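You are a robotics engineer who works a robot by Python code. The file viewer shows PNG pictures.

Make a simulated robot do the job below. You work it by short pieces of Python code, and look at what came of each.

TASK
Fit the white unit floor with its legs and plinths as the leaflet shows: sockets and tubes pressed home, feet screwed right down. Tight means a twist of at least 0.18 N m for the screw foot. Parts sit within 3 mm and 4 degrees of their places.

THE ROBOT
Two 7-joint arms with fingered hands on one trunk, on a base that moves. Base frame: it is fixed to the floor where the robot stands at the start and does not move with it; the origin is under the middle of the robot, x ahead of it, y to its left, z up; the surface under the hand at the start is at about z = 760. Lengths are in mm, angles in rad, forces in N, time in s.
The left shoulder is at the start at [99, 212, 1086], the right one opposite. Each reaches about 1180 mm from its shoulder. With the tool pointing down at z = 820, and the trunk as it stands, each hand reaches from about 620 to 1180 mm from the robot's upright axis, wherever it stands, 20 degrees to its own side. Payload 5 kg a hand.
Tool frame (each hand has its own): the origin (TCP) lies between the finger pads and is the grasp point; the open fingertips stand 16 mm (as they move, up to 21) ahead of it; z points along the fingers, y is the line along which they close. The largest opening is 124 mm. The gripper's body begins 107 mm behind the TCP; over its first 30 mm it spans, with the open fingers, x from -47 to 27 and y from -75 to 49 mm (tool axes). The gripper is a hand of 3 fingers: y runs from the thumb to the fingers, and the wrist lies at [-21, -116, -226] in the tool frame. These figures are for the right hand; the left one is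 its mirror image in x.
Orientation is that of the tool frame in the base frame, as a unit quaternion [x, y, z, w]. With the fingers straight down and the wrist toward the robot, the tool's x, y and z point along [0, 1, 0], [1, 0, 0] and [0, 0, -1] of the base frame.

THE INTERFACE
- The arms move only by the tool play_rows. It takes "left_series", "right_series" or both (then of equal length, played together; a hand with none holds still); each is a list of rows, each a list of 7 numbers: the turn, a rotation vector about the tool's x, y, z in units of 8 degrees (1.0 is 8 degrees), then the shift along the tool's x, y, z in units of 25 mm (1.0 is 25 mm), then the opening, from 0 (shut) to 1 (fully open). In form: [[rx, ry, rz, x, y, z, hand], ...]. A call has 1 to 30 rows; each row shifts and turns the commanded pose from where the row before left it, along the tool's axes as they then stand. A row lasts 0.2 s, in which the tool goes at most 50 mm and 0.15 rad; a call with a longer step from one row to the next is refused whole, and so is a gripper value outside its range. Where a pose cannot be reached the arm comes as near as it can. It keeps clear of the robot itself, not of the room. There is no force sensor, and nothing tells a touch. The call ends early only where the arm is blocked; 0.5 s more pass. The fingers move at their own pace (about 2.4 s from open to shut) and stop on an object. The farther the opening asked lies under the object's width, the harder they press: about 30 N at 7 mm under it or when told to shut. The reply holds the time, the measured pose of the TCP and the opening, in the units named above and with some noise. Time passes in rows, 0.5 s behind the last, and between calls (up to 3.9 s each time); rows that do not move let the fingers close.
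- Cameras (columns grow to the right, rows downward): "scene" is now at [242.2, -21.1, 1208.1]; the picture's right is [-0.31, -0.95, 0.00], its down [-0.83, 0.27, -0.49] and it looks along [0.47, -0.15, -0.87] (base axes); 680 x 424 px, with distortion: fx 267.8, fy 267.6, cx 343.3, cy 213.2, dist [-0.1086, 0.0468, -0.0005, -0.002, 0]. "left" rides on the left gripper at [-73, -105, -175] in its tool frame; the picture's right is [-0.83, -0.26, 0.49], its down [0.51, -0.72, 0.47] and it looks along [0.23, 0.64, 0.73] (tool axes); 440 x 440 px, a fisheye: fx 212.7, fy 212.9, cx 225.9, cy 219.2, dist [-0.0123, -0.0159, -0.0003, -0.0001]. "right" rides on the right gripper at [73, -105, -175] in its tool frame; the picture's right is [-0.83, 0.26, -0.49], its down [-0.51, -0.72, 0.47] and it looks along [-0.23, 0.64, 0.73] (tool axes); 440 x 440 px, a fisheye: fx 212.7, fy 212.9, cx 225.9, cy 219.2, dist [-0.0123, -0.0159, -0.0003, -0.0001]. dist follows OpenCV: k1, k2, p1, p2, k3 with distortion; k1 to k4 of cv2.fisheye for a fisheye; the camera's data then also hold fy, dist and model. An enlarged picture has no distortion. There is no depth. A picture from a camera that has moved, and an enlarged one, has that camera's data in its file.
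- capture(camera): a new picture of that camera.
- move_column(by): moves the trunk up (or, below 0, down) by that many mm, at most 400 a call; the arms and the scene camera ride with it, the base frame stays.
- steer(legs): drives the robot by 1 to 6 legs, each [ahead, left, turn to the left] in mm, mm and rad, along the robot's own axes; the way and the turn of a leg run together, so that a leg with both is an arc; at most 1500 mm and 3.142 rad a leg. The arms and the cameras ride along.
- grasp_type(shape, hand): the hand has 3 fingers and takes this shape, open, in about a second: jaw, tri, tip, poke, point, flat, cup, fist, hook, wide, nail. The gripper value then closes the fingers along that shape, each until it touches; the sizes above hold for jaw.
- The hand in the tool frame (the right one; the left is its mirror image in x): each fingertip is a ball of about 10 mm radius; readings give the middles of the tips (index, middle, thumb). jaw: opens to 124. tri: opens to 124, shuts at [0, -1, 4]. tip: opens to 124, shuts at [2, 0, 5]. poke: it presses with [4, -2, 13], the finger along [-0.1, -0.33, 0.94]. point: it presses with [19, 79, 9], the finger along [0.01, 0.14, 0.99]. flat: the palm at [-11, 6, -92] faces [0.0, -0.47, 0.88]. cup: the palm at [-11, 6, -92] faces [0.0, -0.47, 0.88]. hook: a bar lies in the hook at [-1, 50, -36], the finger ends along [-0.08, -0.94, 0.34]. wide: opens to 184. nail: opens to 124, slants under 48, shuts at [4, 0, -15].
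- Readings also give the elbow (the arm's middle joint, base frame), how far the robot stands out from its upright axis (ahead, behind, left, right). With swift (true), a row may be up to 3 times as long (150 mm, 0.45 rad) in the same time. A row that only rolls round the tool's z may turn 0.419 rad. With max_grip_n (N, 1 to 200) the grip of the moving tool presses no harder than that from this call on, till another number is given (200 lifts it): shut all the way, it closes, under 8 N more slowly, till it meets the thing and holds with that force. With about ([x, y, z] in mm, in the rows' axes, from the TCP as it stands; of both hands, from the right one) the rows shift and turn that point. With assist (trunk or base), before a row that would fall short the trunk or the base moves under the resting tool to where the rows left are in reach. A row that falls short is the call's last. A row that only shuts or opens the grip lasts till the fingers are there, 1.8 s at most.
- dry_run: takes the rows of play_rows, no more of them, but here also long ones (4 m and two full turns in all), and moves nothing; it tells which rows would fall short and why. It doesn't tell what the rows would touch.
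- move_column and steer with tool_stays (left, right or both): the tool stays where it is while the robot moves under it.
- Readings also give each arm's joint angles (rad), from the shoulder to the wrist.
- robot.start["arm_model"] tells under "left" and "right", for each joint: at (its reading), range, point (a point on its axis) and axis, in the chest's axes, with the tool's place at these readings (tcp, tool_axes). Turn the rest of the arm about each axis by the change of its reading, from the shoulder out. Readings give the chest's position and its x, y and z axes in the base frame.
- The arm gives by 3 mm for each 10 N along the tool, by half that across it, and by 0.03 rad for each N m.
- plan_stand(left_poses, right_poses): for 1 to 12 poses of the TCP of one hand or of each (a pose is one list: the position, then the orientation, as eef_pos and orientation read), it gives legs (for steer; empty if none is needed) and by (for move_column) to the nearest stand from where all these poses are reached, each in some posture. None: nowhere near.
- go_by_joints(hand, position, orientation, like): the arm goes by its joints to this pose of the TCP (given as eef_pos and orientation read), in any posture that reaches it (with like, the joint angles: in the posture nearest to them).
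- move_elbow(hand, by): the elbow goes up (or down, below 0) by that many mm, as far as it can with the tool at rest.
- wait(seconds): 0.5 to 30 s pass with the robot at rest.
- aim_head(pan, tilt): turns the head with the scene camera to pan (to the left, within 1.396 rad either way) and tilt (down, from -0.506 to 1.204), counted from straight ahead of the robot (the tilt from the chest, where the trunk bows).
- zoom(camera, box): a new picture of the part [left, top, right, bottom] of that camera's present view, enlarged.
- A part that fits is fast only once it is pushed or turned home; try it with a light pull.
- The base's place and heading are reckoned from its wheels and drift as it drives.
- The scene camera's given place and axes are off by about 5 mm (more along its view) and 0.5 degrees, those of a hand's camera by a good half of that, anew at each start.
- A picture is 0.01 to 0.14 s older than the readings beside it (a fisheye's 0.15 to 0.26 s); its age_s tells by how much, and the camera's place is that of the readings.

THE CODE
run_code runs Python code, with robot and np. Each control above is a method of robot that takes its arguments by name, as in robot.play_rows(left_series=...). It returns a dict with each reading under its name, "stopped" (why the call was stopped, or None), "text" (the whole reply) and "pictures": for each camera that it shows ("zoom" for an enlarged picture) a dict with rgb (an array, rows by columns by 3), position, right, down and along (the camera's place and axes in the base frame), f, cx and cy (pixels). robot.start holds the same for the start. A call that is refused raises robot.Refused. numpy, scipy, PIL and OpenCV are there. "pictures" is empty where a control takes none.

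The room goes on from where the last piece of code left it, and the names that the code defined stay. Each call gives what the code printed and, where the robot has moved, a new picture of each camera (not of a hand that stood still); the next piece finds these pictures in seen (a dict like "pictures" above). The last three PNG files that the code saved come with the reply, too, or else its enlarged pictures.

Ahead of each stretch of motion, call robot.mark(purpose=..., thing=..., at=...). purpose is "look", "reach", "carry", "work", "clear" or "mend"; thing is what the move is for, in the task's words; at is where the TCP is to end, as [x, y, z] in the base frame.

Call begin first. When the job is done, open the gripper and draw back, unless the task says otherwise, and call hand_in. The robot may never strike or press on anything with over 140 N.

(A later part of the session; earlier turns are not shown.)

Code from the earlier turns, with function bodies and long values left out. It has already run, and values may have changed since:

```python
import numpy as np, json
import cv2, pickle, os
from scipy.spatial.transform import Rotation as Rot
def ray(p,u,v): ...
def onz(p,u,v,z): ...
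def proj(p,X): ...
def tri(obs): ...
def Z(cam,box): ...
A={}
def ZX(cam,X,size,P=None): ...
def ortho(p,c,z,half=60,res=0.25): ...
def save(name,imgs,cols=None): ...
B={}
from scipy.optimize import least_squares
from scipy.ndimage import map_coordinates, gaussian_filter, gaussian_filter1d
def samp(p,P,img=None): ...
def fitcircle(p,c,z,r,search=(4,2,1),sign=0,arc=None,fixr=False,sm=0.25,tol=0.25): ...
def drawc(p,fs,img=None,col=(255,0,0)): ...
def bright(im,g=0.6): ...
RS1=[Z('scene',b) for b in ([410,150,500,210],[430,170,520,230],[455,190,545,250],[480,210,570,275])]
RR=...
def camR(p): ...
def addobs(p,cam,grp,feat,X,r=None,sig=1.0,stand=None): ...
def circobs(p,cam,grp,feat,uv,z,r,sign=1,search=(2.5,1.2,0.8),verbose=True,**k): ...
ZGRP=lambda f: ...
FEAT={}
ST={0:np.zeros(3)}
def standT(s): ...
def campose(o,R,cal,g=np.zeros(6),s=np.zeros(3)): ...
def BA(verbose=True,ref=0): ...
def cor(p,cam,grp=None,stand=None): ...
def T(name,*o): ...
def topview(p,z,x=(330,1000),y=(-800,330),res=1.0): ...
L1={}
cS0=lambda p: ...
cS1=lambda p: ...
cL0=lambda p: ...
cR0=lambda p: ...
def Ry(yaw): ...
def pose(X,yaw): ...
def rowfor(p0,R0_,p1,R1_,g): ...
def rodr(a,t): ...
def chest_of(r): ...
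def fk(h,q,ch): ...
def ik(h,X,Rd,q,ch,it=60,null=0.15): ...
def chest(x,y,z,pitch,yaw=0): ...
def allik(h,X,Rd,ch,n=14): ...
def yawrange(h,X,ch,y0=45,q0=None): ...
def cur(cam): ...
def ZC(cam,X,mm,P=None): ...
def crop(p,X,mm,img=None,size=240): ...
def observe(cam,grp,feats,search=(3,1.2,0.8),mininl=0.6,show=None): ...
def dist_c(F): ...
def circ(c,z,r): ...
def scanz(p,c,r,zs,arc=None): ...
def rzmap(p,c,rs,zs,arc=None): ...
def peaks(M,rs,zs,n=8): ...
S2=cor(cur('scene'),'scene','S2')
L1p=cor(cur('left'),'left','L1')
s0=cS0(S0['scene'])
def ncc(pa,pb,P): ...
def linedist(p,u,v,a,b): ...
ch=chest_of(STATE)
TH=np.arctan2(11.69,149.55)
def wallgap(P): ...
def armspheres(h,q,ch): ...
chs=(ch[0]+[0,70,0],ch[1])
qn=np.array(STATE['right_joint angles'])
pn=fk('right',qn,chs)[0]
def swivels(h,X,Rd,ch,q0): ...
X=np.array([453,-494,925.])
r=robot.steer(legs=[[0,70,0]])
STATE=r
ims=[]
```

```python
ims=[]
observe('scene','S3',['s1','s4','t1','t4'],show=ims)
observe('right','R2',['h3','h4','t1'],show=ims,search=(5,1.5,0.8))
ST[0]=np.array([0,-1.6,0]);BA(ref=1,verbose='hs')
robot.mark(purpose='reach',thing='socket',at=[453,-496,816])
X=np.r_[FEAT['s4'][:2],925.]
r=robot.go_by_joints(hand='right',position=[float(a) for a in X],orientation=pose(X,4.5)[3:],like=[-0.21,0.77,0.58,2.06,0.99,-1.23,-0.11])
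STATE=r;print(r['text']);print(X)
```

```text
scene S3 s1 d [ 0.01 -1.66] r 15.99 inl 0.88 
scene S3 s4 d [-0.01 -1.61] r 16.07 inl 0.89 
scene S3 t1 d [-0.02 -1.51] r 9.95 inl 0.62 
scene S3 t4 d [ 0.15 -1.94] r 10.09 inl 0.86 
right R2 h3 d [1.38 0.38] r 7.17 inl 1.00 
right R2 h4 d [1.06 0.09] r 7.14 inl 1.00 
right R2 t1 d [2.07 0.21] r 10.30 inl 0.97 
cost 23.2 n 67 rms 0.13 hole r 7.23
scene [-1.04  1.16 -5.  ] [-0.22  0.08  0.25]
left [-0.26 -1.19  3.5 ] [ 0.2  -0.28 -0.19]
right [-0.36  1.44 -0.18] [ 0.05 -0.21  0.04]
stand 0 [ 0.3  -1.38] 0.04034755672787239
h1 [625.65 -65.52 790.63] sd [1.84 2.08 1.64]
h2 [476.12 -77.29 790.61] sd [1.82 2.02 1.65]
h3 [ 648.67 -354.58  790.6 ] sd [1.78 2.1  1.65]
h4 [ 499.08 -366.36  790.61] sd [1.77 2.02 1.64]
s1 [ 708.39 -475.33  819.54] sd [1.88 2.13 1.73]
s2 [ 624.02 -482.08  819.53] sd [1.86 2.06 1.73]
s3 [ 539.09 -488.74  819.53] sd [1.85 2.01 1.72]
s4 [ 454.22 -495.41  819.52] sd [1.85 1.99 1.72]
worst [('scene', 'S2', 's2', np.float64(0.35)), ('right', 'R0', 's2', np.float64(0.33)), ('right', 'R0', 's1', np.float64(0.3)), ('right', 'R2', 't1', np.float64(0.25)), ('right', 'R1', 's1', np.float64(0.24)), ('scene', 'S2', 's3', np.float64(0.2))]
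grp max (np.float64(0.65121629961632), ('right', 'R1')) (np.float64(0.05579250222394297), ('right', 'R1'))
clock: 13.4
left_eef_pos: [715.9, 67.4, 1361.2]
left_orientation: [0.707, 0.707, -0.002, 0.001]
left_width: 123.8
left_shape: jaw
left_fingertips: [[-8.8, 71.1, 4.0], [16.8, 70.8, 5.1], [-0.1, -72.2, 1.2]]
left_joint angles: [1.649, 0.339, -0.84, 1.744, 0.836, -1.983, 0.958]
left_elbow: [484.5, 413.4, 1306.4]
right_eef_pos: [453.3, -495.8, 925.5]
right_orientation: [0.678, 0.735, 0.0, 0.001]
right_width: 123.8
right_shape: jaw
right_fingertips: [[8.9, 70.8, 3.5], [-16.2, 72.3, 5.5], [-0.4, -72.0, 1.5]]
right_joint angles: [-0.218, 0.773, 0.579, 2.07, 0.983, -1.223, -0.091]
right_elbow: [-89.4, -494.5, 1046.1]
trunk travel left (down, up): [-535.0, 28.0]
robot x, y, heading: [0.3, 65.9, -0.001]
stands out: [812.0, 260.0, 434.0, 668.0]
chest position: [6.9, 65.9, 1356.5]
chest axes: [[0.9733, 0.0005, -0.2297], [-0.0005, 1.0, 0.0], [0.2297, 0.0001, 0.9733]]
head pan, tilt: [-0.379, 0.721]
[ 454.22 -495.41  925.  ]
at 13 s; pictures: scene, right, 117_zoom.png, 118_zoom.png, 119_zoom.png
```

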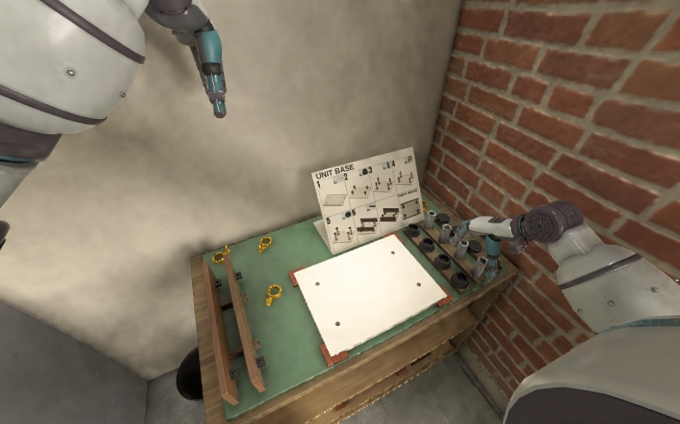

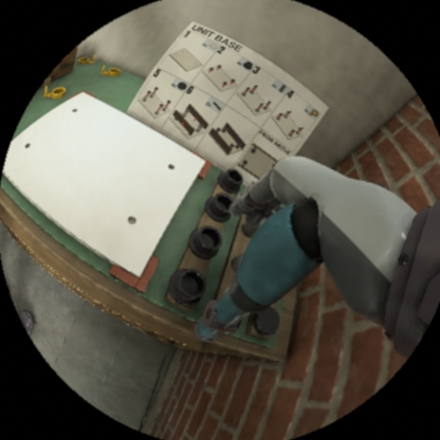

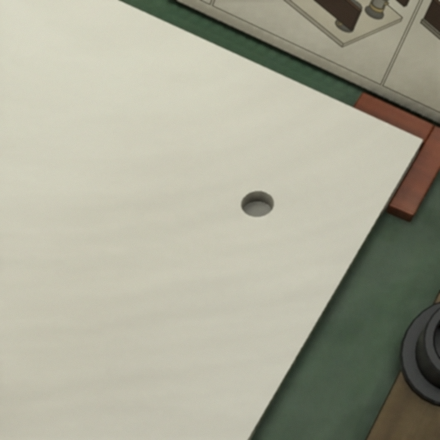

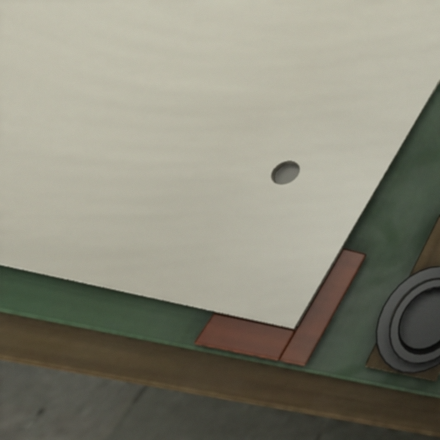

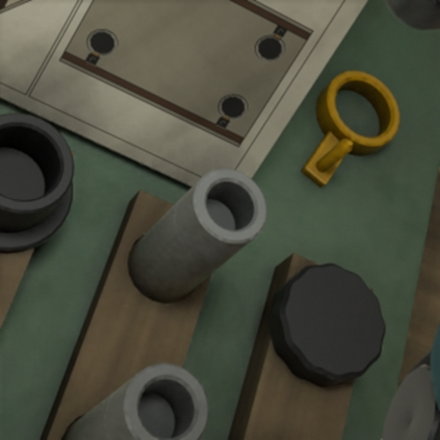

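```python
ims=[]
observe('right','R3',['h1','h2','h3','h4','s1','s2','s3','s4'],show=ims,search=(4,1.5,0.8))
observe('scene','S4',['h1','h2','h3','h4','s4'],show=ims)
BA(ref=1,verbose='hs')
save('a.png',ims,6)
p=cur('right');pp=np.array(STATE['right_eef_pos']);Rr=Rot.from_quat(STATE['right_orientation']).as_matrix()
print(Rr.T@(p['position']-pp),Rr.T@p['along'],Rr.T@p['right'])
r=robot.capture(camera='right');print(r['text'])
```

```text
right R3 h1 d [1.74 0.74] r 5.80 inl 0.46 REJ
right h2 out of view
right R3 h3 d [ 1.67 -0.75] r 7.13 inl 1.00 
right R3 h4 d [ 1.39 -0.87] r 7.29 inl 1.00 
right R3 s1 d [ 1.85 -0.84] r 15.88 inl 0.97 
right R3 s2 d [ 1.31 -0.87] r 16.04 inl 0.81 
right R3 s3 d [ 1.09 -1.04] r 16.39 inl 0.68 
right R3 s4 d [ 0.91 -1.29] r 16.59 inl 0.69 
scene S4 h1 d [-0.41 -0.53] r 7.16 inl 1.00 
scene S4 h2 d [-0.24 -0.4 ] r 7.22 inl 1.00 
scene S4 h3 d [-0.21 -0.58] r 7.05 inl 0.97 
scene S4 h4 d [-0.25 -0.51] r 7.15 inl 0.97 
scene S4 s4 d [-0.41 -0.5 ] r 16.04 inl 0.87 
cost 27.4 n 78 rms 0.13 hole r 7.21
scene [-0.86  1.15 -4.84] [-0.21  0.07  0.24]
left [-0.26 -1.24  3.55] [ 0.19 -0.28 -0.21]
right [-1.05  1.37 -0.3 ] [ 0.05 -0.14  0.  ]
stand 0 [ 0.32 -1.69] 0.042983570488899316
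h1 [625.77 -65.9  790.64] sd [1.74 1.99 1.64]
h2 [476.25 -77.69 790.63] sd [1.72 1.92 1.64]
h3 [ 648.9  -354.96  790.62] sd [1.67 2.02 1.64]
h4 [ 499.33 -366.76  790.63] sd [1.66 1.92 1.63]
s1 [ 708.59 -475.61  819.63] sd [1.78 2.05 1.71]
s2 [ 624.21 -482.36  819.61] sd [1.76 1.98 1.71]
s3 [ 539.28 -489.05  819.6 ] sd [1.76 1.92 1.7 ]
s4 [ 454.43 -495.77  819.59] sd [1.75 1.89 1.7 ]
worst [('scene', 'S2', 's2', np.float64(0.33)), ('right', 'R0', 's2', np.float64(0.33)), ('right', 'R0', 's1', np.float64(0.31)), ('right', 'R3', 's4', np.float64(0.27)), ('right', 'R2', 't1', np.float64(0.26)), ('right', 'R1', 's1', np.float64(0.25))]
grp max (np.float64(0.7488439489180728), ('right', 'R1')) (np.float64(0.06757393366492487), ('right', 'R1'))
[  72.07 -103.98 -174.95] [-0.23  0.64  0.73] [-0.83  0.26 -0.49]
taken
at 13 s; pictures: a.png
```

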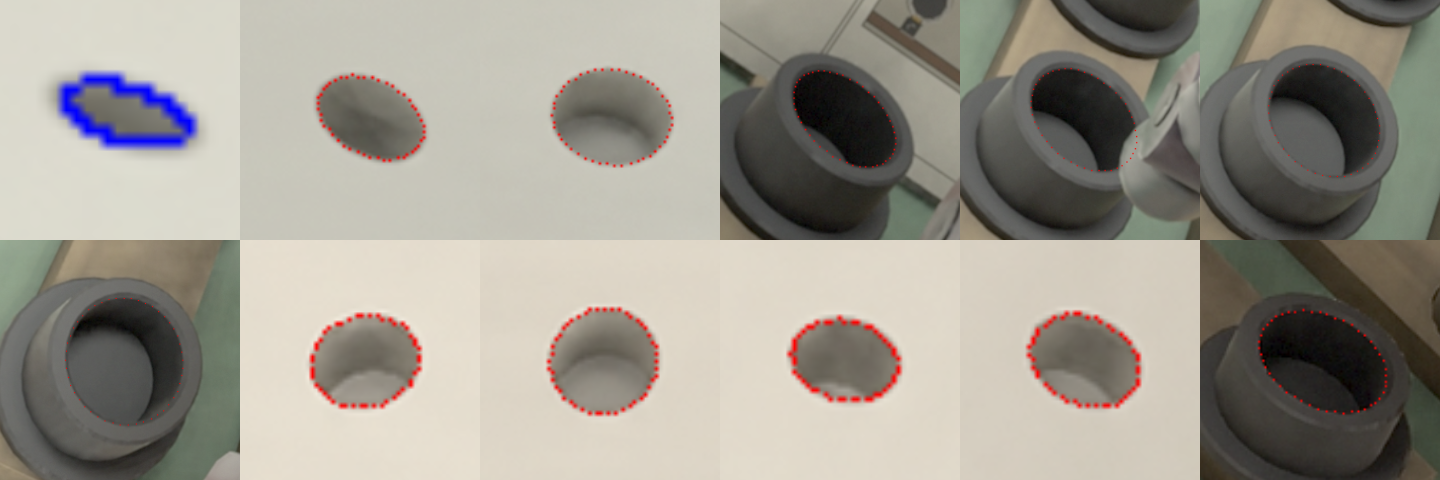

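```python
from scipy.spatial.transform import Slerp
CMD={'right':[X.copy(),Ry(4.5),1.0],'left':[np.array(STATE['left_eef_pos']),Rot.from_quat(STATE['left_orientation']).as_matrix(),1.0]}
def meas(h,r=None):
    r=r or STATE
    return np.array(r[h+'_eef_pos'],float),Rot.from_quat(r[h+'_orientation']).as_matrix()
def plan(h,wps,start=None,ease=(1,1),blend=25):
    """wps: (X, R or yaw or None, grip or None, mm per row); returns the list of poses, one a row"""
    p,R,g=start or CMD[h];Ps=[np.array(p,float)];Rs=[R];Gs=[g];Vs=[]
    for w in wps:
        Ps.append(np.array(w[0],float));Rw=w[1]
        Rs.append(Rs[-1] if Rw is None else (Ry(Rw) if np.isscalar(Rw) else Rw));Gs.append(Gs[-1] if w[2] is None else w[2]);Vs.append(w[3])
    n=len(wps);L=[np.linalg.norm(Ps[i+1]-Ps[i]) for i in range(n)]
    Aa=[np.linalg.norm(Rot.from_matrix(Rs[i].T@Rs[i+1]).as_rotvec()) for i in range(n)]
    D=[max(L[i]/Vs[i],Aa[i]/0.125,0.05) for i in range(n)];Tk=np.r_[0,np.cumsum(D)]
    N=int(np.ceil(Tk[-1]+0.5*ease[0]+0.5*ease[1]-1e-9));N=max(N,1)
    # eased time law
    w=np.ones(N)
    if N>2:
        if ease[0]: w[0]=0.5
        if ease[1]: w[-1]=0.5
    ts=np.cumsum(w)/w.sum()*Tk[-1]
    sl=Slerp(Tk,Rot.from_matrix(np.array(Rs)));out=[]
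    def pos(t):
        i=min(np.searchsorted(Tk,t,side='right')-1,n-1);x=Ps[i]+(Ps[i+1]-Ps[i])*(t-Tk[i])/D[i]
        for k in range(1,n):
            a=min(blend/max(L[k-1],1e-6)*D[k-1],0.5*D[k-1]);b=min(blend/max(L[k],1e-6)*D[k],0.5*D[k])
            if Tk[k]-a<t<Tk[k]+b:
                s=0.5*(t-Tk[k]+a)/a if t<Tk[k] else 0.5+0.5*(t-Tk[k])/b
                A_=Ps[k]-(Ps[k]-Ps[k-1])*a/D[k-1];B_=Ps[k]+(Ps[k+1]-Ps[k])*b/D[k]
                x=(1-s)**2*A_+2*s*(1-s)*Ps[k]+s*s*B_
        return x,i
    for t in ts:
        t=min(t,Tk[-1]);x,i=pos(t);out.append((x,sl([t]).as_matrix()[0],Gs[i+1]))
    out[-1]=(Ps[-1],Rs[-1],Gs[-1]);return out
def torows(h,poses):
    p,R,g=CMD[h];rows=[]
    for x,Rx,gx in poses: rows.append(rowfor(p,R,x,Rx,gx));p,R=x,Rx
    return rows
LOG=[]
def report(h):
    p,R=meas(h);c=CMD[h]
    print(h,'t %.1f'%STATE['clock'],'tcp',p,'meas-cmd',p-c[0],'rot',np.degrees(Rot.from_matrix(R@c[1].T).as_rotvec()),'w',STATE[h+'_width'],'tips',STATE[h+'_fingertips'])
    print('   q',STATE[h+'_joint angles'],'elbow',STATE[h+'_elbow'],'chest',STATE['chest position'],'stopped',STATE['stopped'])
def play(h,poses,dry=True,quiet=False,**kw):
    global STATE
    for k in range(0,len(poses),30):
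        ps=poses[k:k+30];rows=torows(h,ps)
        if dry:
            d=robot.dry_run(**{h+'_series':rows})
            if 'every row is in reach' not in d['text']: print(d['text']);raise RuntimeError('dry run short')
        r=robot.play_rows(**{h+'_series':rows},**kw);STATE=r;CMD[h]=list(ps[-1])
        LOG.append((h,ps[-1],{a:b for a,b in r.items() if a!='pictures'}))
        if r['stopped']:
            print(r['text']);p,R=meas(h);CMD[h]=[p,R,ps[-1][2]];raise RuntimeError('stopped')
    if not quiet: report(h)
    return r
def hold(h,g=None,n=1): return [(CMD[h][0],CMD[h][1],CMD[h][2] if g is None else g)]*n
OFF=np.array([-3,0.7,0.])
def tcp_for(c,z,yaw,off=None,h='right'):
    off=OFF*([1,1,1] if h=='right' else [-1,1,1]) if off is None else off
    return np.r_[c[:2],z]-Ry(yaw)@off
ps=plan('right',[(tcp_for(FEAT['s4'],850,4.5),4.5,0.485,12)])
r=play('right',ps);print(r['text'])
```

```text
right t 15.4 tcp [ 453.1 -492.1  848.5] meas-cmd [-0.39  0.73 -1.5 ] rot [-0.08  0.08  0.12] w 59.8 tips [[7.6, 38.8, 5.0], [-15.0, 39.6, 5.0], [0.6, -41.6, 4.2]]
   q [-0.222, 0.71, 0.485, 1.988, 0.918, -1.107, -0.154] elbow [-96.4, -470.3, 1020.4] chest [6.9, 65.9, 1356.4] stopped None
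clock: 15.4
left_eef_pos: [715.9, 67.4, 1360.9]
left_orientation: [0.707, 0.707, -0.001, 0.001]
left_width: 123.8
left_shape: jaw
left_fingertips: [[-8.8, 71.1, 4.0], [16.8, 70.8, 5.1], [-0.1, -72.2, 1.2]]
left_joint angles: [1.649, 0.339, -0.84, 1.744, 0.836, -1.981, 0.958]
left_elbow: [484.5, 413.4, 1306.4]
right_eef_pos: [453.1, -492.1, 848.5]
right_orientation: [0.678, 0.735, -0.001, 0.0]
right_width: 59.8
right_shape: jaw
right_fingertips: [[7.6, 38.8, 5.0], [-15.0, 39.6, 5.0], [0.6, -41.6, 4.2]]
right_joint angles: [-0.222, 0.71, 0.485, 1.988, 0.918, -1.107, -0.154]
right_elbow: [-96.4, -470.3, 1020.4]
right joints allow a turn about the tool's z of: [4.712, -3.316]
trunk travel left (down, up): [-535.0, 28.0]
robot x, y, heading: [0.3, 65.9, -0.001]
stands out: [812.0, 260.0, 434.0, 663.0]
chest position: [6.9, 65.9, 1356.4]
chest axes: [[0.9732, 0.0005, -0.2298], [-0.0005, 1.0, 0.0], [0.2298, 0.0001, 0.9732]]
head pan, tilt: [-0.379, 0.721]
at 15 s; pictures: scene, right
```

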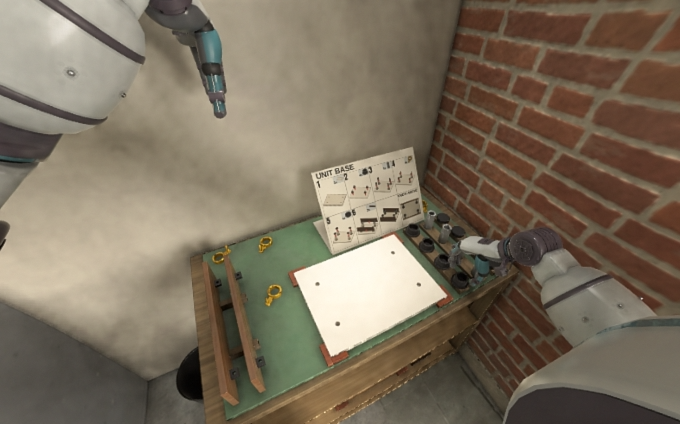

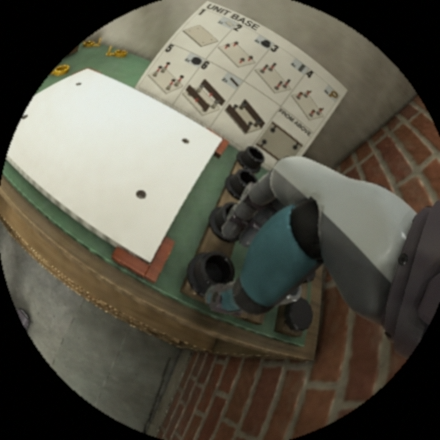

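```python
ims=[]
observe('right','R4',['h3','h4','s1','s4'],show=ims,search=(3,1.5,0.8))
BA(ref=1,verbose='h')
p=cur('right');pp,Rr=meas('right')
print('cam in tool (meas)',Rr.T@(p['position']-pp),'(cmd)',CMD['right'][1].T@(p['position']-CMD['right'][0]))
print('cam R in tool',Rr.T@camR(p)*100)
print('s4 in tool',Rr.T@(FEAT['s4']-pp))
a=ZC('right',pp+[0,0,-15],130);b=ZC('scene',pp+[0,0,0],150)
tips=[pp+Rr@np.array(t) for t in STATE['right_fingertips']]
def dots(p,Xs,img=None,col=(255,0,0),r=2):
    img=np.ascontiguousarray(bright(p['rgb'])) if img is None else img
    for u,v in np.atleast_2d(proj(p,np.array(Xs))): cv2.circle(img,(int(round(u)),int(round(v))),r,col,-1)
    return img
def balls(p,Xs,rad=10,img=None):
    img=np.ascontiguousarray(bright(p['rgb'])) if img is None else img
    for X in Xs:
        d=X-p['position'];d/=np.linalg.norm(d);e1=np.cross(d,[0,0,1.]);e1/=np.linalg.norm(e1);e2=np.cross(d,e1)
        dots(p,[X+rad*(np.cos(t)*e1+np.sin(t)*e2) for t in np.linspace(0,6.28,24)],img,(0,255,0),1)
    return img
save('a.png',[balls(a,tips),balls(b,tips)],2)
```

```text
right R4 h3 d [-2.43  0.44] r 7.03 inl 0.99 
right R4 h4 d [-1.27  0.49] r 7.23 inl 1.00 
right R4 s1 d [-3.29  1.53] r 15.69 inl 0.62 
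right R4 s4 d [-1.26  1.54] r 16.25 inl 0.71 
cost 30.4 n 82 rms 0.13 hole r 7.21
scene [-0.84  1.18 -4.94] [-0.21  0.07  0.26]
left [-0.25 -1.27  3.54] [ 0.2  -0.27 -0.2 ]
right [-0.79  1.36 -0.64] [ 0.05 -0.12  0.03]
stand 0 [ 0.3  -1.57] 0.04388222509454141
h1 [625.77 -65.81 790.66] sd [1.72 1.96 1.63]
h2 [476.24 -77.56 790.63] sd [1.71 1.87 1.64]
h3 [ 648.82 -354.88  790.63] sd [1.66 1.98 1.63]
h4 [ 499.23 -366.64  790.64] sd [1.65 1.88 1.62]
worst [('right', 'R0', 's2', np.float64(0.34)), ('scene', 'S2', 's2', np.float64(0.33)), ('right', 'R3', 's4', np.float64(0.33)), ('right', 'R0', 's1', np.float64(0.3)), ('right', 'R2', 't1', np.float64(0.28)), ('right', 'R4', 's4', np.float64(0.25))]
grp max (np.float64(0.7827596389495609), ('right', 'R3')) (np.float64(0.0595246548556152), ('right', 'R1'))
cam in tool (meas) [  72.7  -105.72 -174.64] (cmd) [  73.47 -105.96 -173.2 ]
cam R in tool [[-83.15 -50.53 -23.09]
 [ 26.11 -72.23  64.04]
 [-49.03  47.22  73.25]]
s4 in tool [-3.57  0.92 28.94]
at 15 s; pictures: a.png
```

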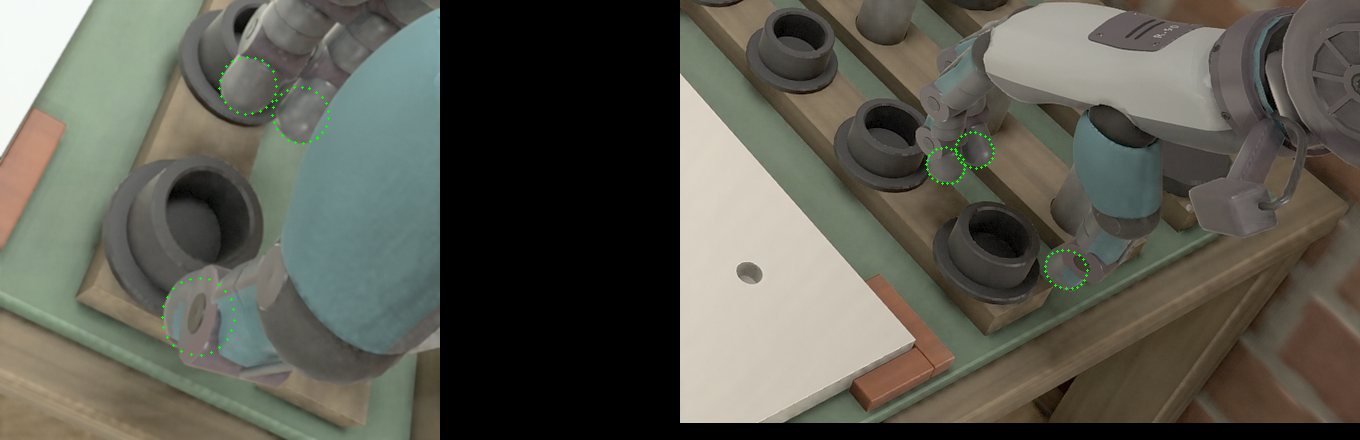

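```python
OFF=np.array([-3,0.0,0.])
ps=plan('right',[(tcp_for(FEAT['s4'],816,4.5),4.5,0.485,10)])
ps+=[(ps[-1][0],ps[-1][1],0.0)]
r=play('right',ps)
pp,Rr=meas('right')
a=ZC('right',pp+[0,0,-5],100);b=ZC('scene',pp+[0,0,0],120)
tips=[pp+Rr@np.array(t) for t in STATE['right_fingertips']]
save('a.png',[balls(a,tips),balls(b,tips)],2)
```

```text
right t 18.3 tcp [ 453.2 -492.8  816.4] meas-cmd [-0.83 -0.17  0.4 ] rot [-0.08  0.08  0.12] w 34.1 tips [[8.9, 23.9, 5.3], [-16.3, 25.7, 4.1], [0.9, -30.0, 3.2]]
   q [-0.213, 0.689, 0.445, 1.937, 0.901, -1.052, -0.187] elbow [-98.8, -462.7, 1013.2] chest [7.0, 65.9, 1356.4] stopped None
at 18 s; pictures: scene, right, a.png
```

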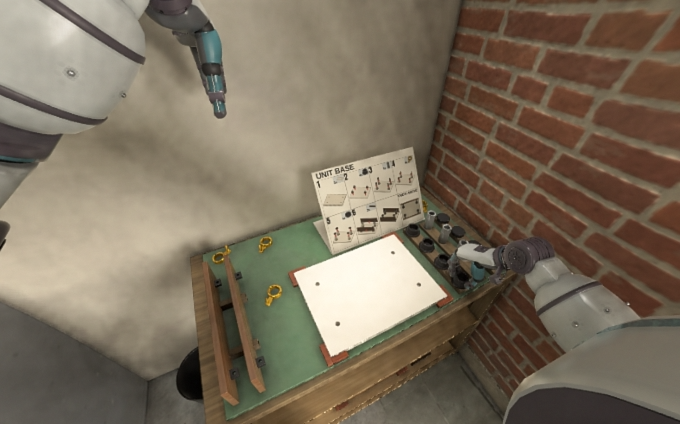

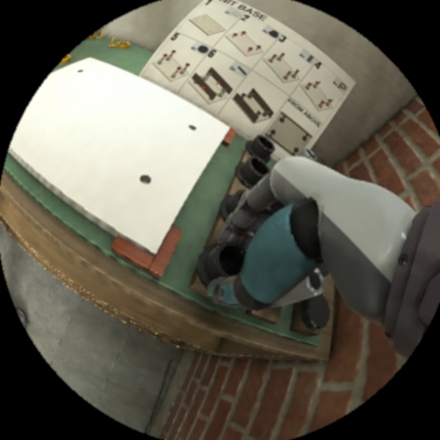

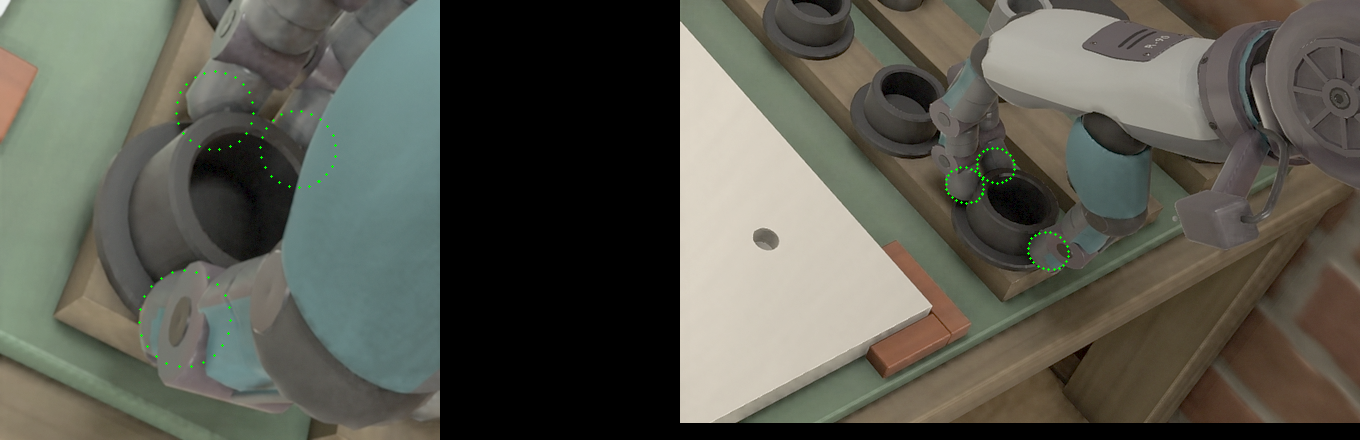

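```python
ZP=FEAT['h4'][2]
tgt=tcp_for(FEAT['h4'],840,4.5)
robot.mark(purpose='carry',thing='socket',at=[float(a) for a in tcp_for(FEAT['h4'],814,4.5)])
p0=CMD['right'][0]
ps=plan('right',[(p0+[0,0,22],None,None,9),(p0+[0,0,48],None,None,20),(tgt+[0,0,24],None,None,32),(tgt,None,None,14)],blend=20)
r=play('right',ps)
ims=[]
observe('right','R5',['h3','h1','s1','s2','s3'],show=ims)
observe('scene','S5',['h1','h2','h3','s2','s3','t3','t4'],show=ims)
BA(ref=1,verbose='h')
pp,Rr=meas('right')
a=ZC('right',pp+[0,0,-15],100);b=ZC('scene',pp+[0,0,-15],120)
save('b.png',ims,6)
save('a.png',[bright(a['rgb']),bright(b['rgb'])],2)
```

```text
right t 21.0 tcp [ 498.2 -361.9  840.8] meas-cmd [-0.79  1.75  0.8 ] rot [-0.08  0.08  0.12] w 30.5 tips [[8.9, 23.9, 5.3], [-16.6, 25.3, 4.5], [0.9, -29.6, 4.6]]
   q [-0.059, 0.634, 0.227, 2.101, 0.649, -1.19, 0.073] elbow [-48.4, -434.4, 976.2] chest [6.6, 66.0, 1356.6] stopped None
right R5 h3 d [ 0.32 -0.97] r 7.15 inl 0.71 
right R5 h1 d [ 0.37 -0.17] r 6.83 inl 0.72 
right R5 s1 d [ -6.07 -13.37] r 26.87 inl 0.16 REJ
right R5 s2 d [-2.21  2.09] r 16.80 inl 0.17 REJ
right R5 s3 d [-0.07 -1.68] r 16.03 inl 0.62 
scene S5 h1 d [-0.23 -0.28] r 7.19 inl 1.00 
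scene S5 h2 d [-0.1  -0.12] r 7.23 inl 1.00 
scene S5 h3 d [-0.09 -0.27] r 7.04 inl 0.96 
scene S5 s2 d [-0.44 -0.35] r 16.04 inl 0.28 REJ
scene s3 fail
scene S5 t3 d [-2.06  0.93] r 12.94 inl 0.23 REJ
scene S5 t4 d [1.19 2.8 ] r 10.31 inl 0.20 REJ
cost 38.2 n 88 rms 0.13 hole r 7.20
scene [-0.74  1.14 -4.9 ] [-0.21  0.06  0.25]
left [-0.24 -1.21  3.56] [ 0.19 -0.28 -0.21]
right [-0.88  1.45 -0.41] [ 0.07 -0.13  0.01]
stand 0 [ 0.22 -1.61] 0.03920322272619131
h1 [625.61 -65.95 790.66] sd [1.67 1.92 1.62]
h2 [476.1  -77.72 790.65] sd [1.65 1.84 1.62]
h3 [ 648.73 -355.01  790.63] sd [1.63 1.94 1.62]
h4 [ 499.15 -366.81  790.65] sd [1.63 1.84 1.61]
worst [('scene', 'S2', 's2', np.float64(0.33)), ('right', 'R0', 's2', np.float64(0.33)), ('right', 'R0', 's1', np.float64(0.31)), ('right', 'R3', 's4', np.float64(0.3)), ('right', 'R2', 't1', np.float64(0.28)), ('right', 'R4', 's4', np.float64(0.28))]
grp max (np.float64(0.9204691051298213), ('right', 'R4')) (np.float64(0.06537517106154045), ('right', 'R4'))
at 21 s; pictures: scene, right, b.png, a.png
```

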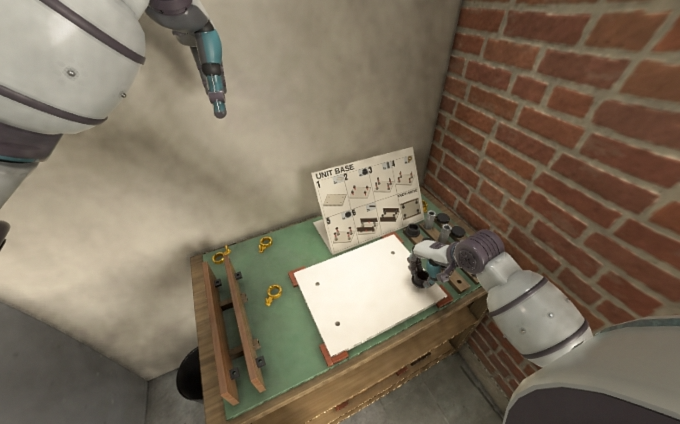

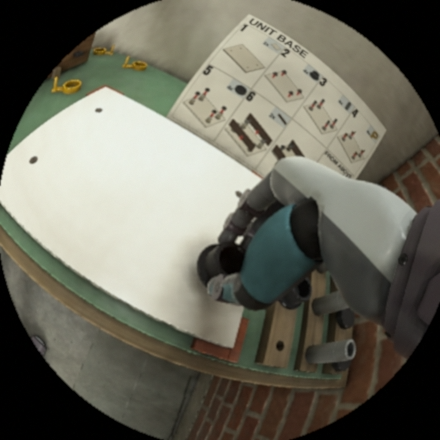

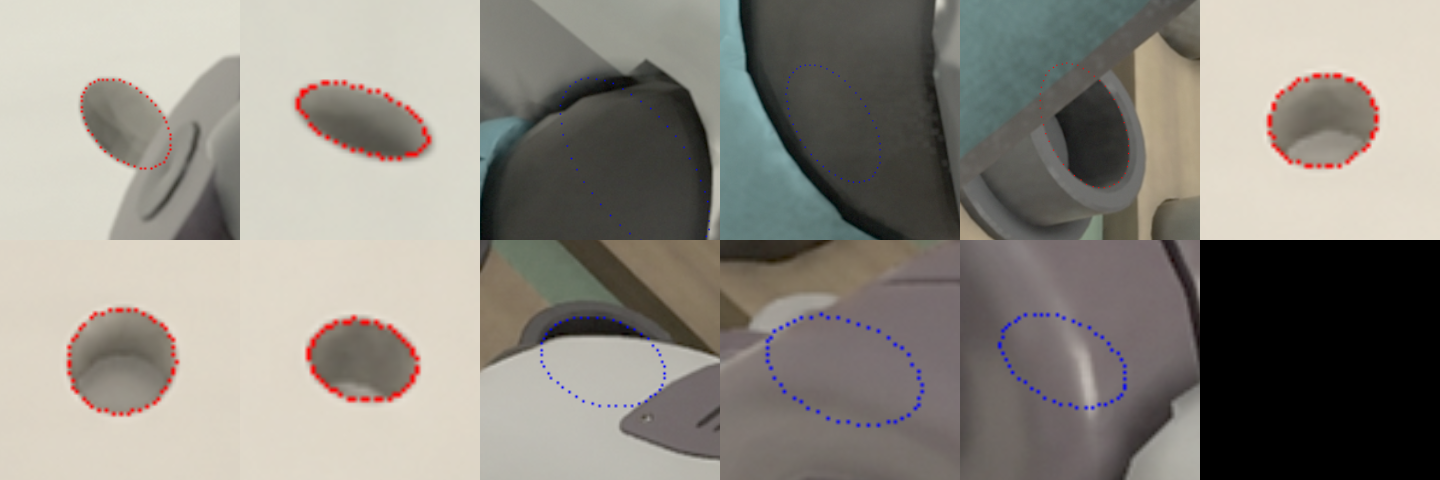

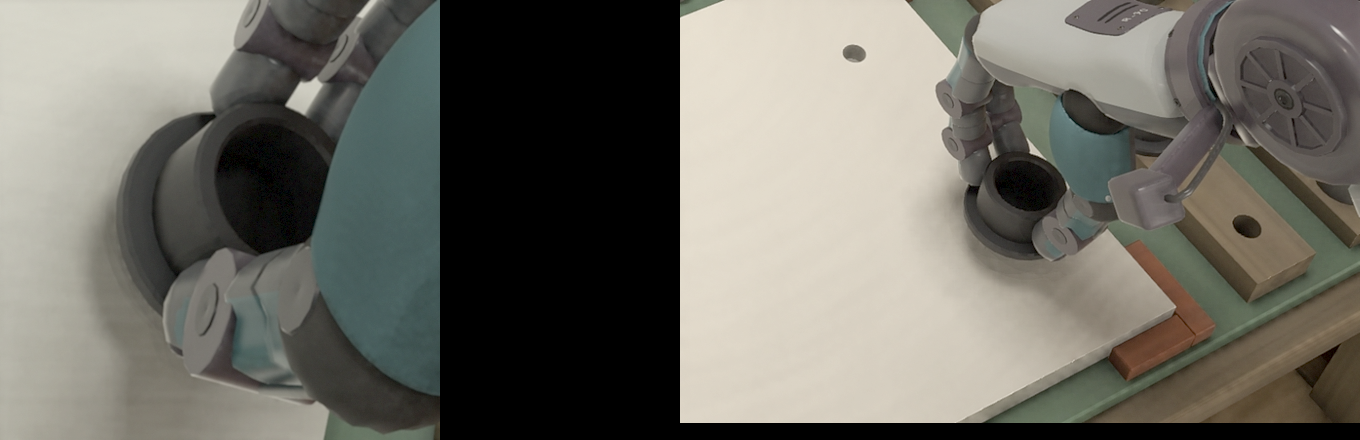

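```python
def edgesearch(p,P,Tn,smm,sign=0,minc=3.0,prefer=0.0):
    """P,Tn: points and tangents. sign>0: brighter on the side of (image normal). returns uv, normal, ok"""
    if 'blur' not in p: p['blur']=gaussian_filter(p['rgb'].astype(float),(0.6,0.6,0))
    img=p['blur'];uv=np.atleast_2d(proj(p,P));t=np.atleast_2d(proj(p,P+0.2*Tn))-uv;t/=np.linalg.norm(t,axis=1,keepdims=True)+1e-12
    n=np.stack([t[:,1],-t[:,0]],-1)
    sc=p['f']/np.abs((P-p['position'])@p['along']) if 'model' not in p else p['f']/np.linalg.norm(P-p['position'],axis=1)
    spx=np.maximum(smm*sc,1.2);m=spx.max()+3;o=np.arange(-m,m+0.01,0.2)
    V=0
    for a in (-1,0,1):
        Q=uv[:,None,:]+o[None,:,None]*n[:,None,:]+a*t[:,None,:]
        V=V+np.stack([map_coordinates(img[...,k],[Q[...,1],Q[...,0]],order=1,mode='constant',cval=np.nan) for k in range(3)],-1)/3
    G=gaussian_filter1d(V,3.0,axis=1,order=1)*5
    sign=np.broadcast_to(sign,(len(P),))
    g=np.where(sign[:,None]==0,np.linalg.norm(G,axis=-1)/1.732,sign[:,None]*G.mean(-1))
    g=np.nan_to_num(g,nan=-99)
    lm=np.zeros_like(g,bool);lm[:,1:-1]=(g[:,1:-1]>=g[:,:-2])&(g[:,1:-1]>=g[:,2:])
    gg=np.where(lm&(np.abs(o)[None]<=spx[:,None]),g,-99)
    i=gg.argmax(1);w=gg.max(1)
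    return uv+o[i][:,None]*n,n,w>minc,sc
def occl(p,P,sph):
    ok=np.ones(len(P),bool);d=P-p['position'];L=np.linalg.norm(d,axis=1);d=d/L[:,None]
    for c,r in sph:
        v=c-p['position'];s=d@v;ok&=~((np.linalg.norm(v-s[:,None]*d,axis=1)<r)&(s<L+r*0.3))
    return ok
def handsph(h,grow=0):
    pp,Rr=meas(h);m=np.array([1 if h=='right' else -1,1,1]);tp=np.array(STATE[h+'_fingertips']);S=[]
    for k,t in enumerate(tp):
        b=np.array([t[0],0.5*t[1]+38,-45]) if k<2 else np.array([t[0],0.55*t[1]-36,-48]);e=np.array([t[0],52,-80]) if k<2 else np.array([-4*m[0],-55,-80])
        for s in np.linspace(0,1,7): S.append((t*(1-s)+b*s,11.5+(5 if s>0.1 else 0)))
        for s in np.linspace(0,1,4): S.append((b*(1-s)+e*s,16 if k<2 else 17+7*s))
    S+=[(np.array(c)*m,r) for c,r in [((-4,-52,-100),26),((-5,25,-100),30),((-10,-10,-120),36),((-15,-50,-150),42),((-21,-116,-226),62)]]
    return [(pp+Rr@c,r+grow) for c,r in S]
def axes_of(tilt): return Rot.from_rotvec([tilt[0],tilt[1],0]).as_matrix()
def curvepts(model,x,campos,step=4.):
    """model: list of (r,z,side,sign,minc); side near/far/all as seen from the camera. x: xyz and two tilts"""
    Rm=axes_of(x[3:5]);v=Rm.T@(campos-x[:3]);az=np.arctan2(v[1],v[0]);L=[];Tn=[];sg=[];mc=[];ids=[]
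    for k,m in enumerate(model):
        r,z,side,sign,minc=m
        a={'near':(-80,80),'far':(100,260),'all':(0,360)}.get(side,side)
        th=az+np.radians(np.concatenate([np.arange(a0,a1,step) for a0,a1 in np.reshape(a,(-1,2))]))
        L.append(np.stack([r*np.cos(th),r*np.sin(th),np.full(len(th),z)],-1));Tn.append(np.stack([np.sin(th),-np.cos(th),0*th],-1))
        sg+=[sign]*len(th);mc+=[minc]*len(th);ids+=[k]*len(th)
    return np.concatenate(L),np.concatenate(Tn),np.array(sg),np.array(mc),np.array(ids)
def fitpart(pics,model,x0,sph=(),search=(3,1.5,0.8,0.5),prior=(5,5,3,0.03,0.03),wts=None,extra=None):
    x=np.array(x0,float);x0=x.copy()
    for s in search:
        D=[]
        for p in pics:
            L,Tn,sg,mc,ids=curvepts(model,x,p['position']);Rm=axes_of(x[3:5])
            if extra is not None:
                e=extra(x,p);L=np.r_[L,e[0]];Tn=np.r_[Tn,e[1]];sg=np.r_[sg,e[2]];mc=np.r_[mc,e[3]];ids=np.r_[ids,e[4]]
            P=x[:3]+L@Rm.T
            uv,n,ok,sc=edgesearch(p,P,Tn@Rm.T,s,sg,mc);ok&=occl(p,P,sph)
            D.append((p,L[ok],uv[ok],n[ok],sc[ok],ids[ok]))
        def parts(x):
            Rm=axes_of(x[3:5]);return [((np.atleast_2d(proj(p,x[:3]+L@Rm.T))-uv)*n).sum(1)/sc if len(L) else np.zeros(0) for p,L,uv,n,sc,ids in D]
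        f=lambda x:np.concatenate([e/0.25 for e in parts(x)]+[(x-x0)/np.array(prior)])
        o=least_squares(f,x,loss='cauchy',f_scale=max(0.7,s/0.25/4),x_scale=[1,1,1,.02,.02]);x=o.x
    info=[{int(k):(int((d[5]==k).sum()),round(float(np.median(e[d[5]==k])),2)) for k in np.unique(d[5])} for d,e in zip(D,parts(x))]
    ims=[]
    for d,e in zip(D,parts(x)):
        im=np.ascontiguousarray(bright(d[0]['rgb']))
        for (u,v),ee in zip(d[2],e): cv2.circle(im,(int(round(u)),int(round(v))),1,(0,255,0) if abs(ee)<0.3 else (255,0,0),-1)
        ims.append(im)
    return x,info,ims
# sign +1: brighter outside
SOCK=[(28.9,0.5,'near',1,3),(28.9,4.5,(95,265),1,3),(22.0,27.3,'far',0,3),(16.0,26.7,'all',1,1.0)]
# check on the racked sockets in the sharp first pictures
for k,ps_ in [('s3',[cS0(A['s3']),cS1(RS1[2]),cR0(RR[2])]),('s2',[cS0(A['s2']),cS1(RS1[1]),cR0(RR[1])])]:
    x,info,ims=fitpart(ps_,SOCK,np.r_[FEAT[k]-[0,0,26.7],0,0],search=(1,0.6,0.5));print(k,x[:3]-FEAT[k],np.degrees(x[3:]),info)
a=cor(a,'right','R5');b=cor(ZC('scene',pp+[0,0,-15],60),'scene','S5')
sph=handsph('right')
x0=np.r_[pp+Rr@[-3,0,23.2],0,0]
for ps_ in ([a],[b],[a,b]):
    x,info,ims=fitpart(ps_,SOCK,x0,sph,prior=(5,5,0.7 if len(ps_)==1 else 3,0.03,0.03));print(x[:3]-FEAT['h4'],np.degrees(x[3:]),info)
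save('a.png',ims,2)
```

```text
s3 [  0.03   0.09 -26.92] [0.17 0.13] [{0: (25, -0.26), 1: (17, 0.27), 2: (40, 0.06), 3: (89, -0.14)}, {0: (26, -0.26), 1: (18, 0.26), 2: (37, 0.11), 3: (90, -0.17)}, {0: (31, -0.12), 1: (42, -0.04), 2: (40, -0.03), 3: (41, -0.28)}]
s2 [ -0.16   0.06 -26.8 ] [0.09 0.36] [{0: (23, -0.34), 1: (14, 0.24), 2: (37, 0.16), 3: (90, -0.13)}, {0: (28, -0.31), 1: (18, 0.27), 2: (39, 0.15), 3: (88, -0.15)}, {0: (29, -0.02), 1: (25, -0.03), 2: (37, -0.01), 3: (50, -0.23)}]
[-2.11  0.61 29.01] [-2.34  0.32] [{0: (21, 0.02), 1: (5, -0.04), 2: (1, 0.21), 3: (45, -0.0)}]
[-1.95  1.44 26.97] [-0.24 -0.16] [{0: (26, 0.0), 2: (27, 0.08), 3: (56, -0.19)}]
[ 0.03 -0.05 24.6 ] [-0.41 -1.32] [{0: (22, 0.08), 1: (4, -0.11), 3: (20, -0.12)}, {0: (19, -0.2), 2: (20, 0.08), 3: (57, -0.04)}]
at 21 s; pictures: a.png
```

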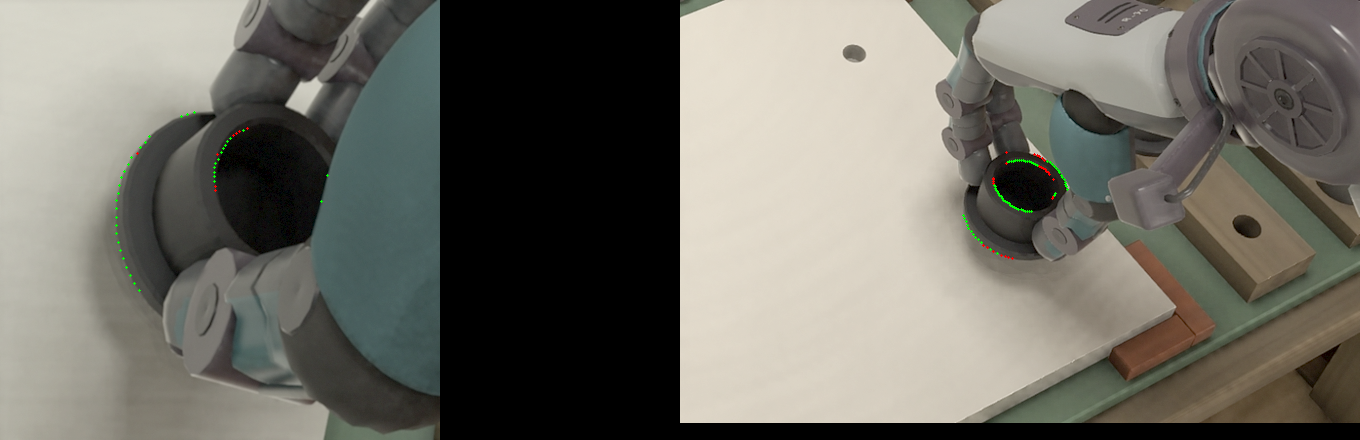

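```python
def panelframe():
    C=np.mean([FEAT[k] for k in ('h1','h2','h3','h4')],0);v=(FEAT['h1']+FEAT['h2']-FEAT['h3']-FEAT['h4']);v[2]=0;v/=np.linalg.norm(v)
    return C,np.array([v[1],-v[0],0]),v
PC,U,V=panelframe();print(PC,np.degrees(np.arctan2(U[1],U[0])))
def panelpts(hu=150,hv=200,step=3.,dz=0):
    L=[];Tn=[];ids=[]
    for k,(a,b) in enumerate([((hu,hv),(hu,-hv)),((hu,-hv),(-hu,-hv)),((-hu,-hv),(-hu,hv)),((-hu,hv),(hu,hv))]):
        a=PC+a[0]*U+a[1]*V;b=PC+b[0]*U+b[1]*V;l=np.linalg.norm(b-a);s=np.arange(3,l-2,step)
        L.append(a+s[:,None]*(b-a)/l+[0,0,dz]);Tn.append(np.tile((b-a)/l,(len(s),1)));ids+=[k]*len(s)
    return np.concatenate(L),np.concatenate(Tn),np.array(ids)
P,Tn,ids=panelpts()
for nm,p in [('cA',cS0(A['cA'])),('cB',cS0(A['cB'])),('cC',cS0(A['cC'])),('s1',cS0(A['s1'])),('s3',cS0(A['s3'])),('h3',cS0(A['h3'])),('Rh3',cR0(B['h3','right'])),('Rh4',cR0(B['h4','right'])),('RR1',cR0(RR[1])),('Lh2',cL0(B['h2','left'])),('Lring',cL0(L1['ring1'])),('b',b)]:
    uv,n,ok,sc=edgesearch(p,P,Tn,3,-1,6);e=((uv-proj(p,P))*n).sum(1)/sc
    print(nm,{int(k):(int((ok&(ids==k)).sum()),round(float(np.median(e[ok&(ids==k)])),2)) for k in np.unique(ids[ok])})
a2=ZC('right',pp+Rr@[0,0,5],62)
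g=lambda p:np.clip(255*(p['rgb']/110.)**0.7,0,255).astype(np.uint8)
save('a.png',[cv2.resize(g(a2),None,fx=2,fy=2),cv2.resize(g(b)[90:330,220:460],None,fx=3.6,fy=3.6)],2)
```

```text
[ 562.4  -216.37  790.65] 4.5649264180163085
cA {2: (30, -0.18), 3: (21, 0.0)}
cB {1: (21, -0.13), 2: (36, -0.03)}
cC {0: (39, 0.02), 3: (29, -0.19)}
s1 {0: (5, 0.16), 1: (30, 0.23)}
s3 {1: (23, 0.05)}
h3 {0: (30, -0.06), 1: (48, -0.05)}
Rh3 {0: (27, -0.06), 1: (32, 0.08)}
Rh4 {1: (39, -0.05), 2: (13, 0.24)}
RR1 {0: (7, 0.02), 1: (15, 0.19)}
Lh2 {2: (60, 0.18), 3: (41, 0.39)}
Lring {3: (23, 0.1)}
b {0: (10, -0.01), 1: (51, -0.01), 2: (48, 0.2)}
at 21 s; pictures: a.png
```

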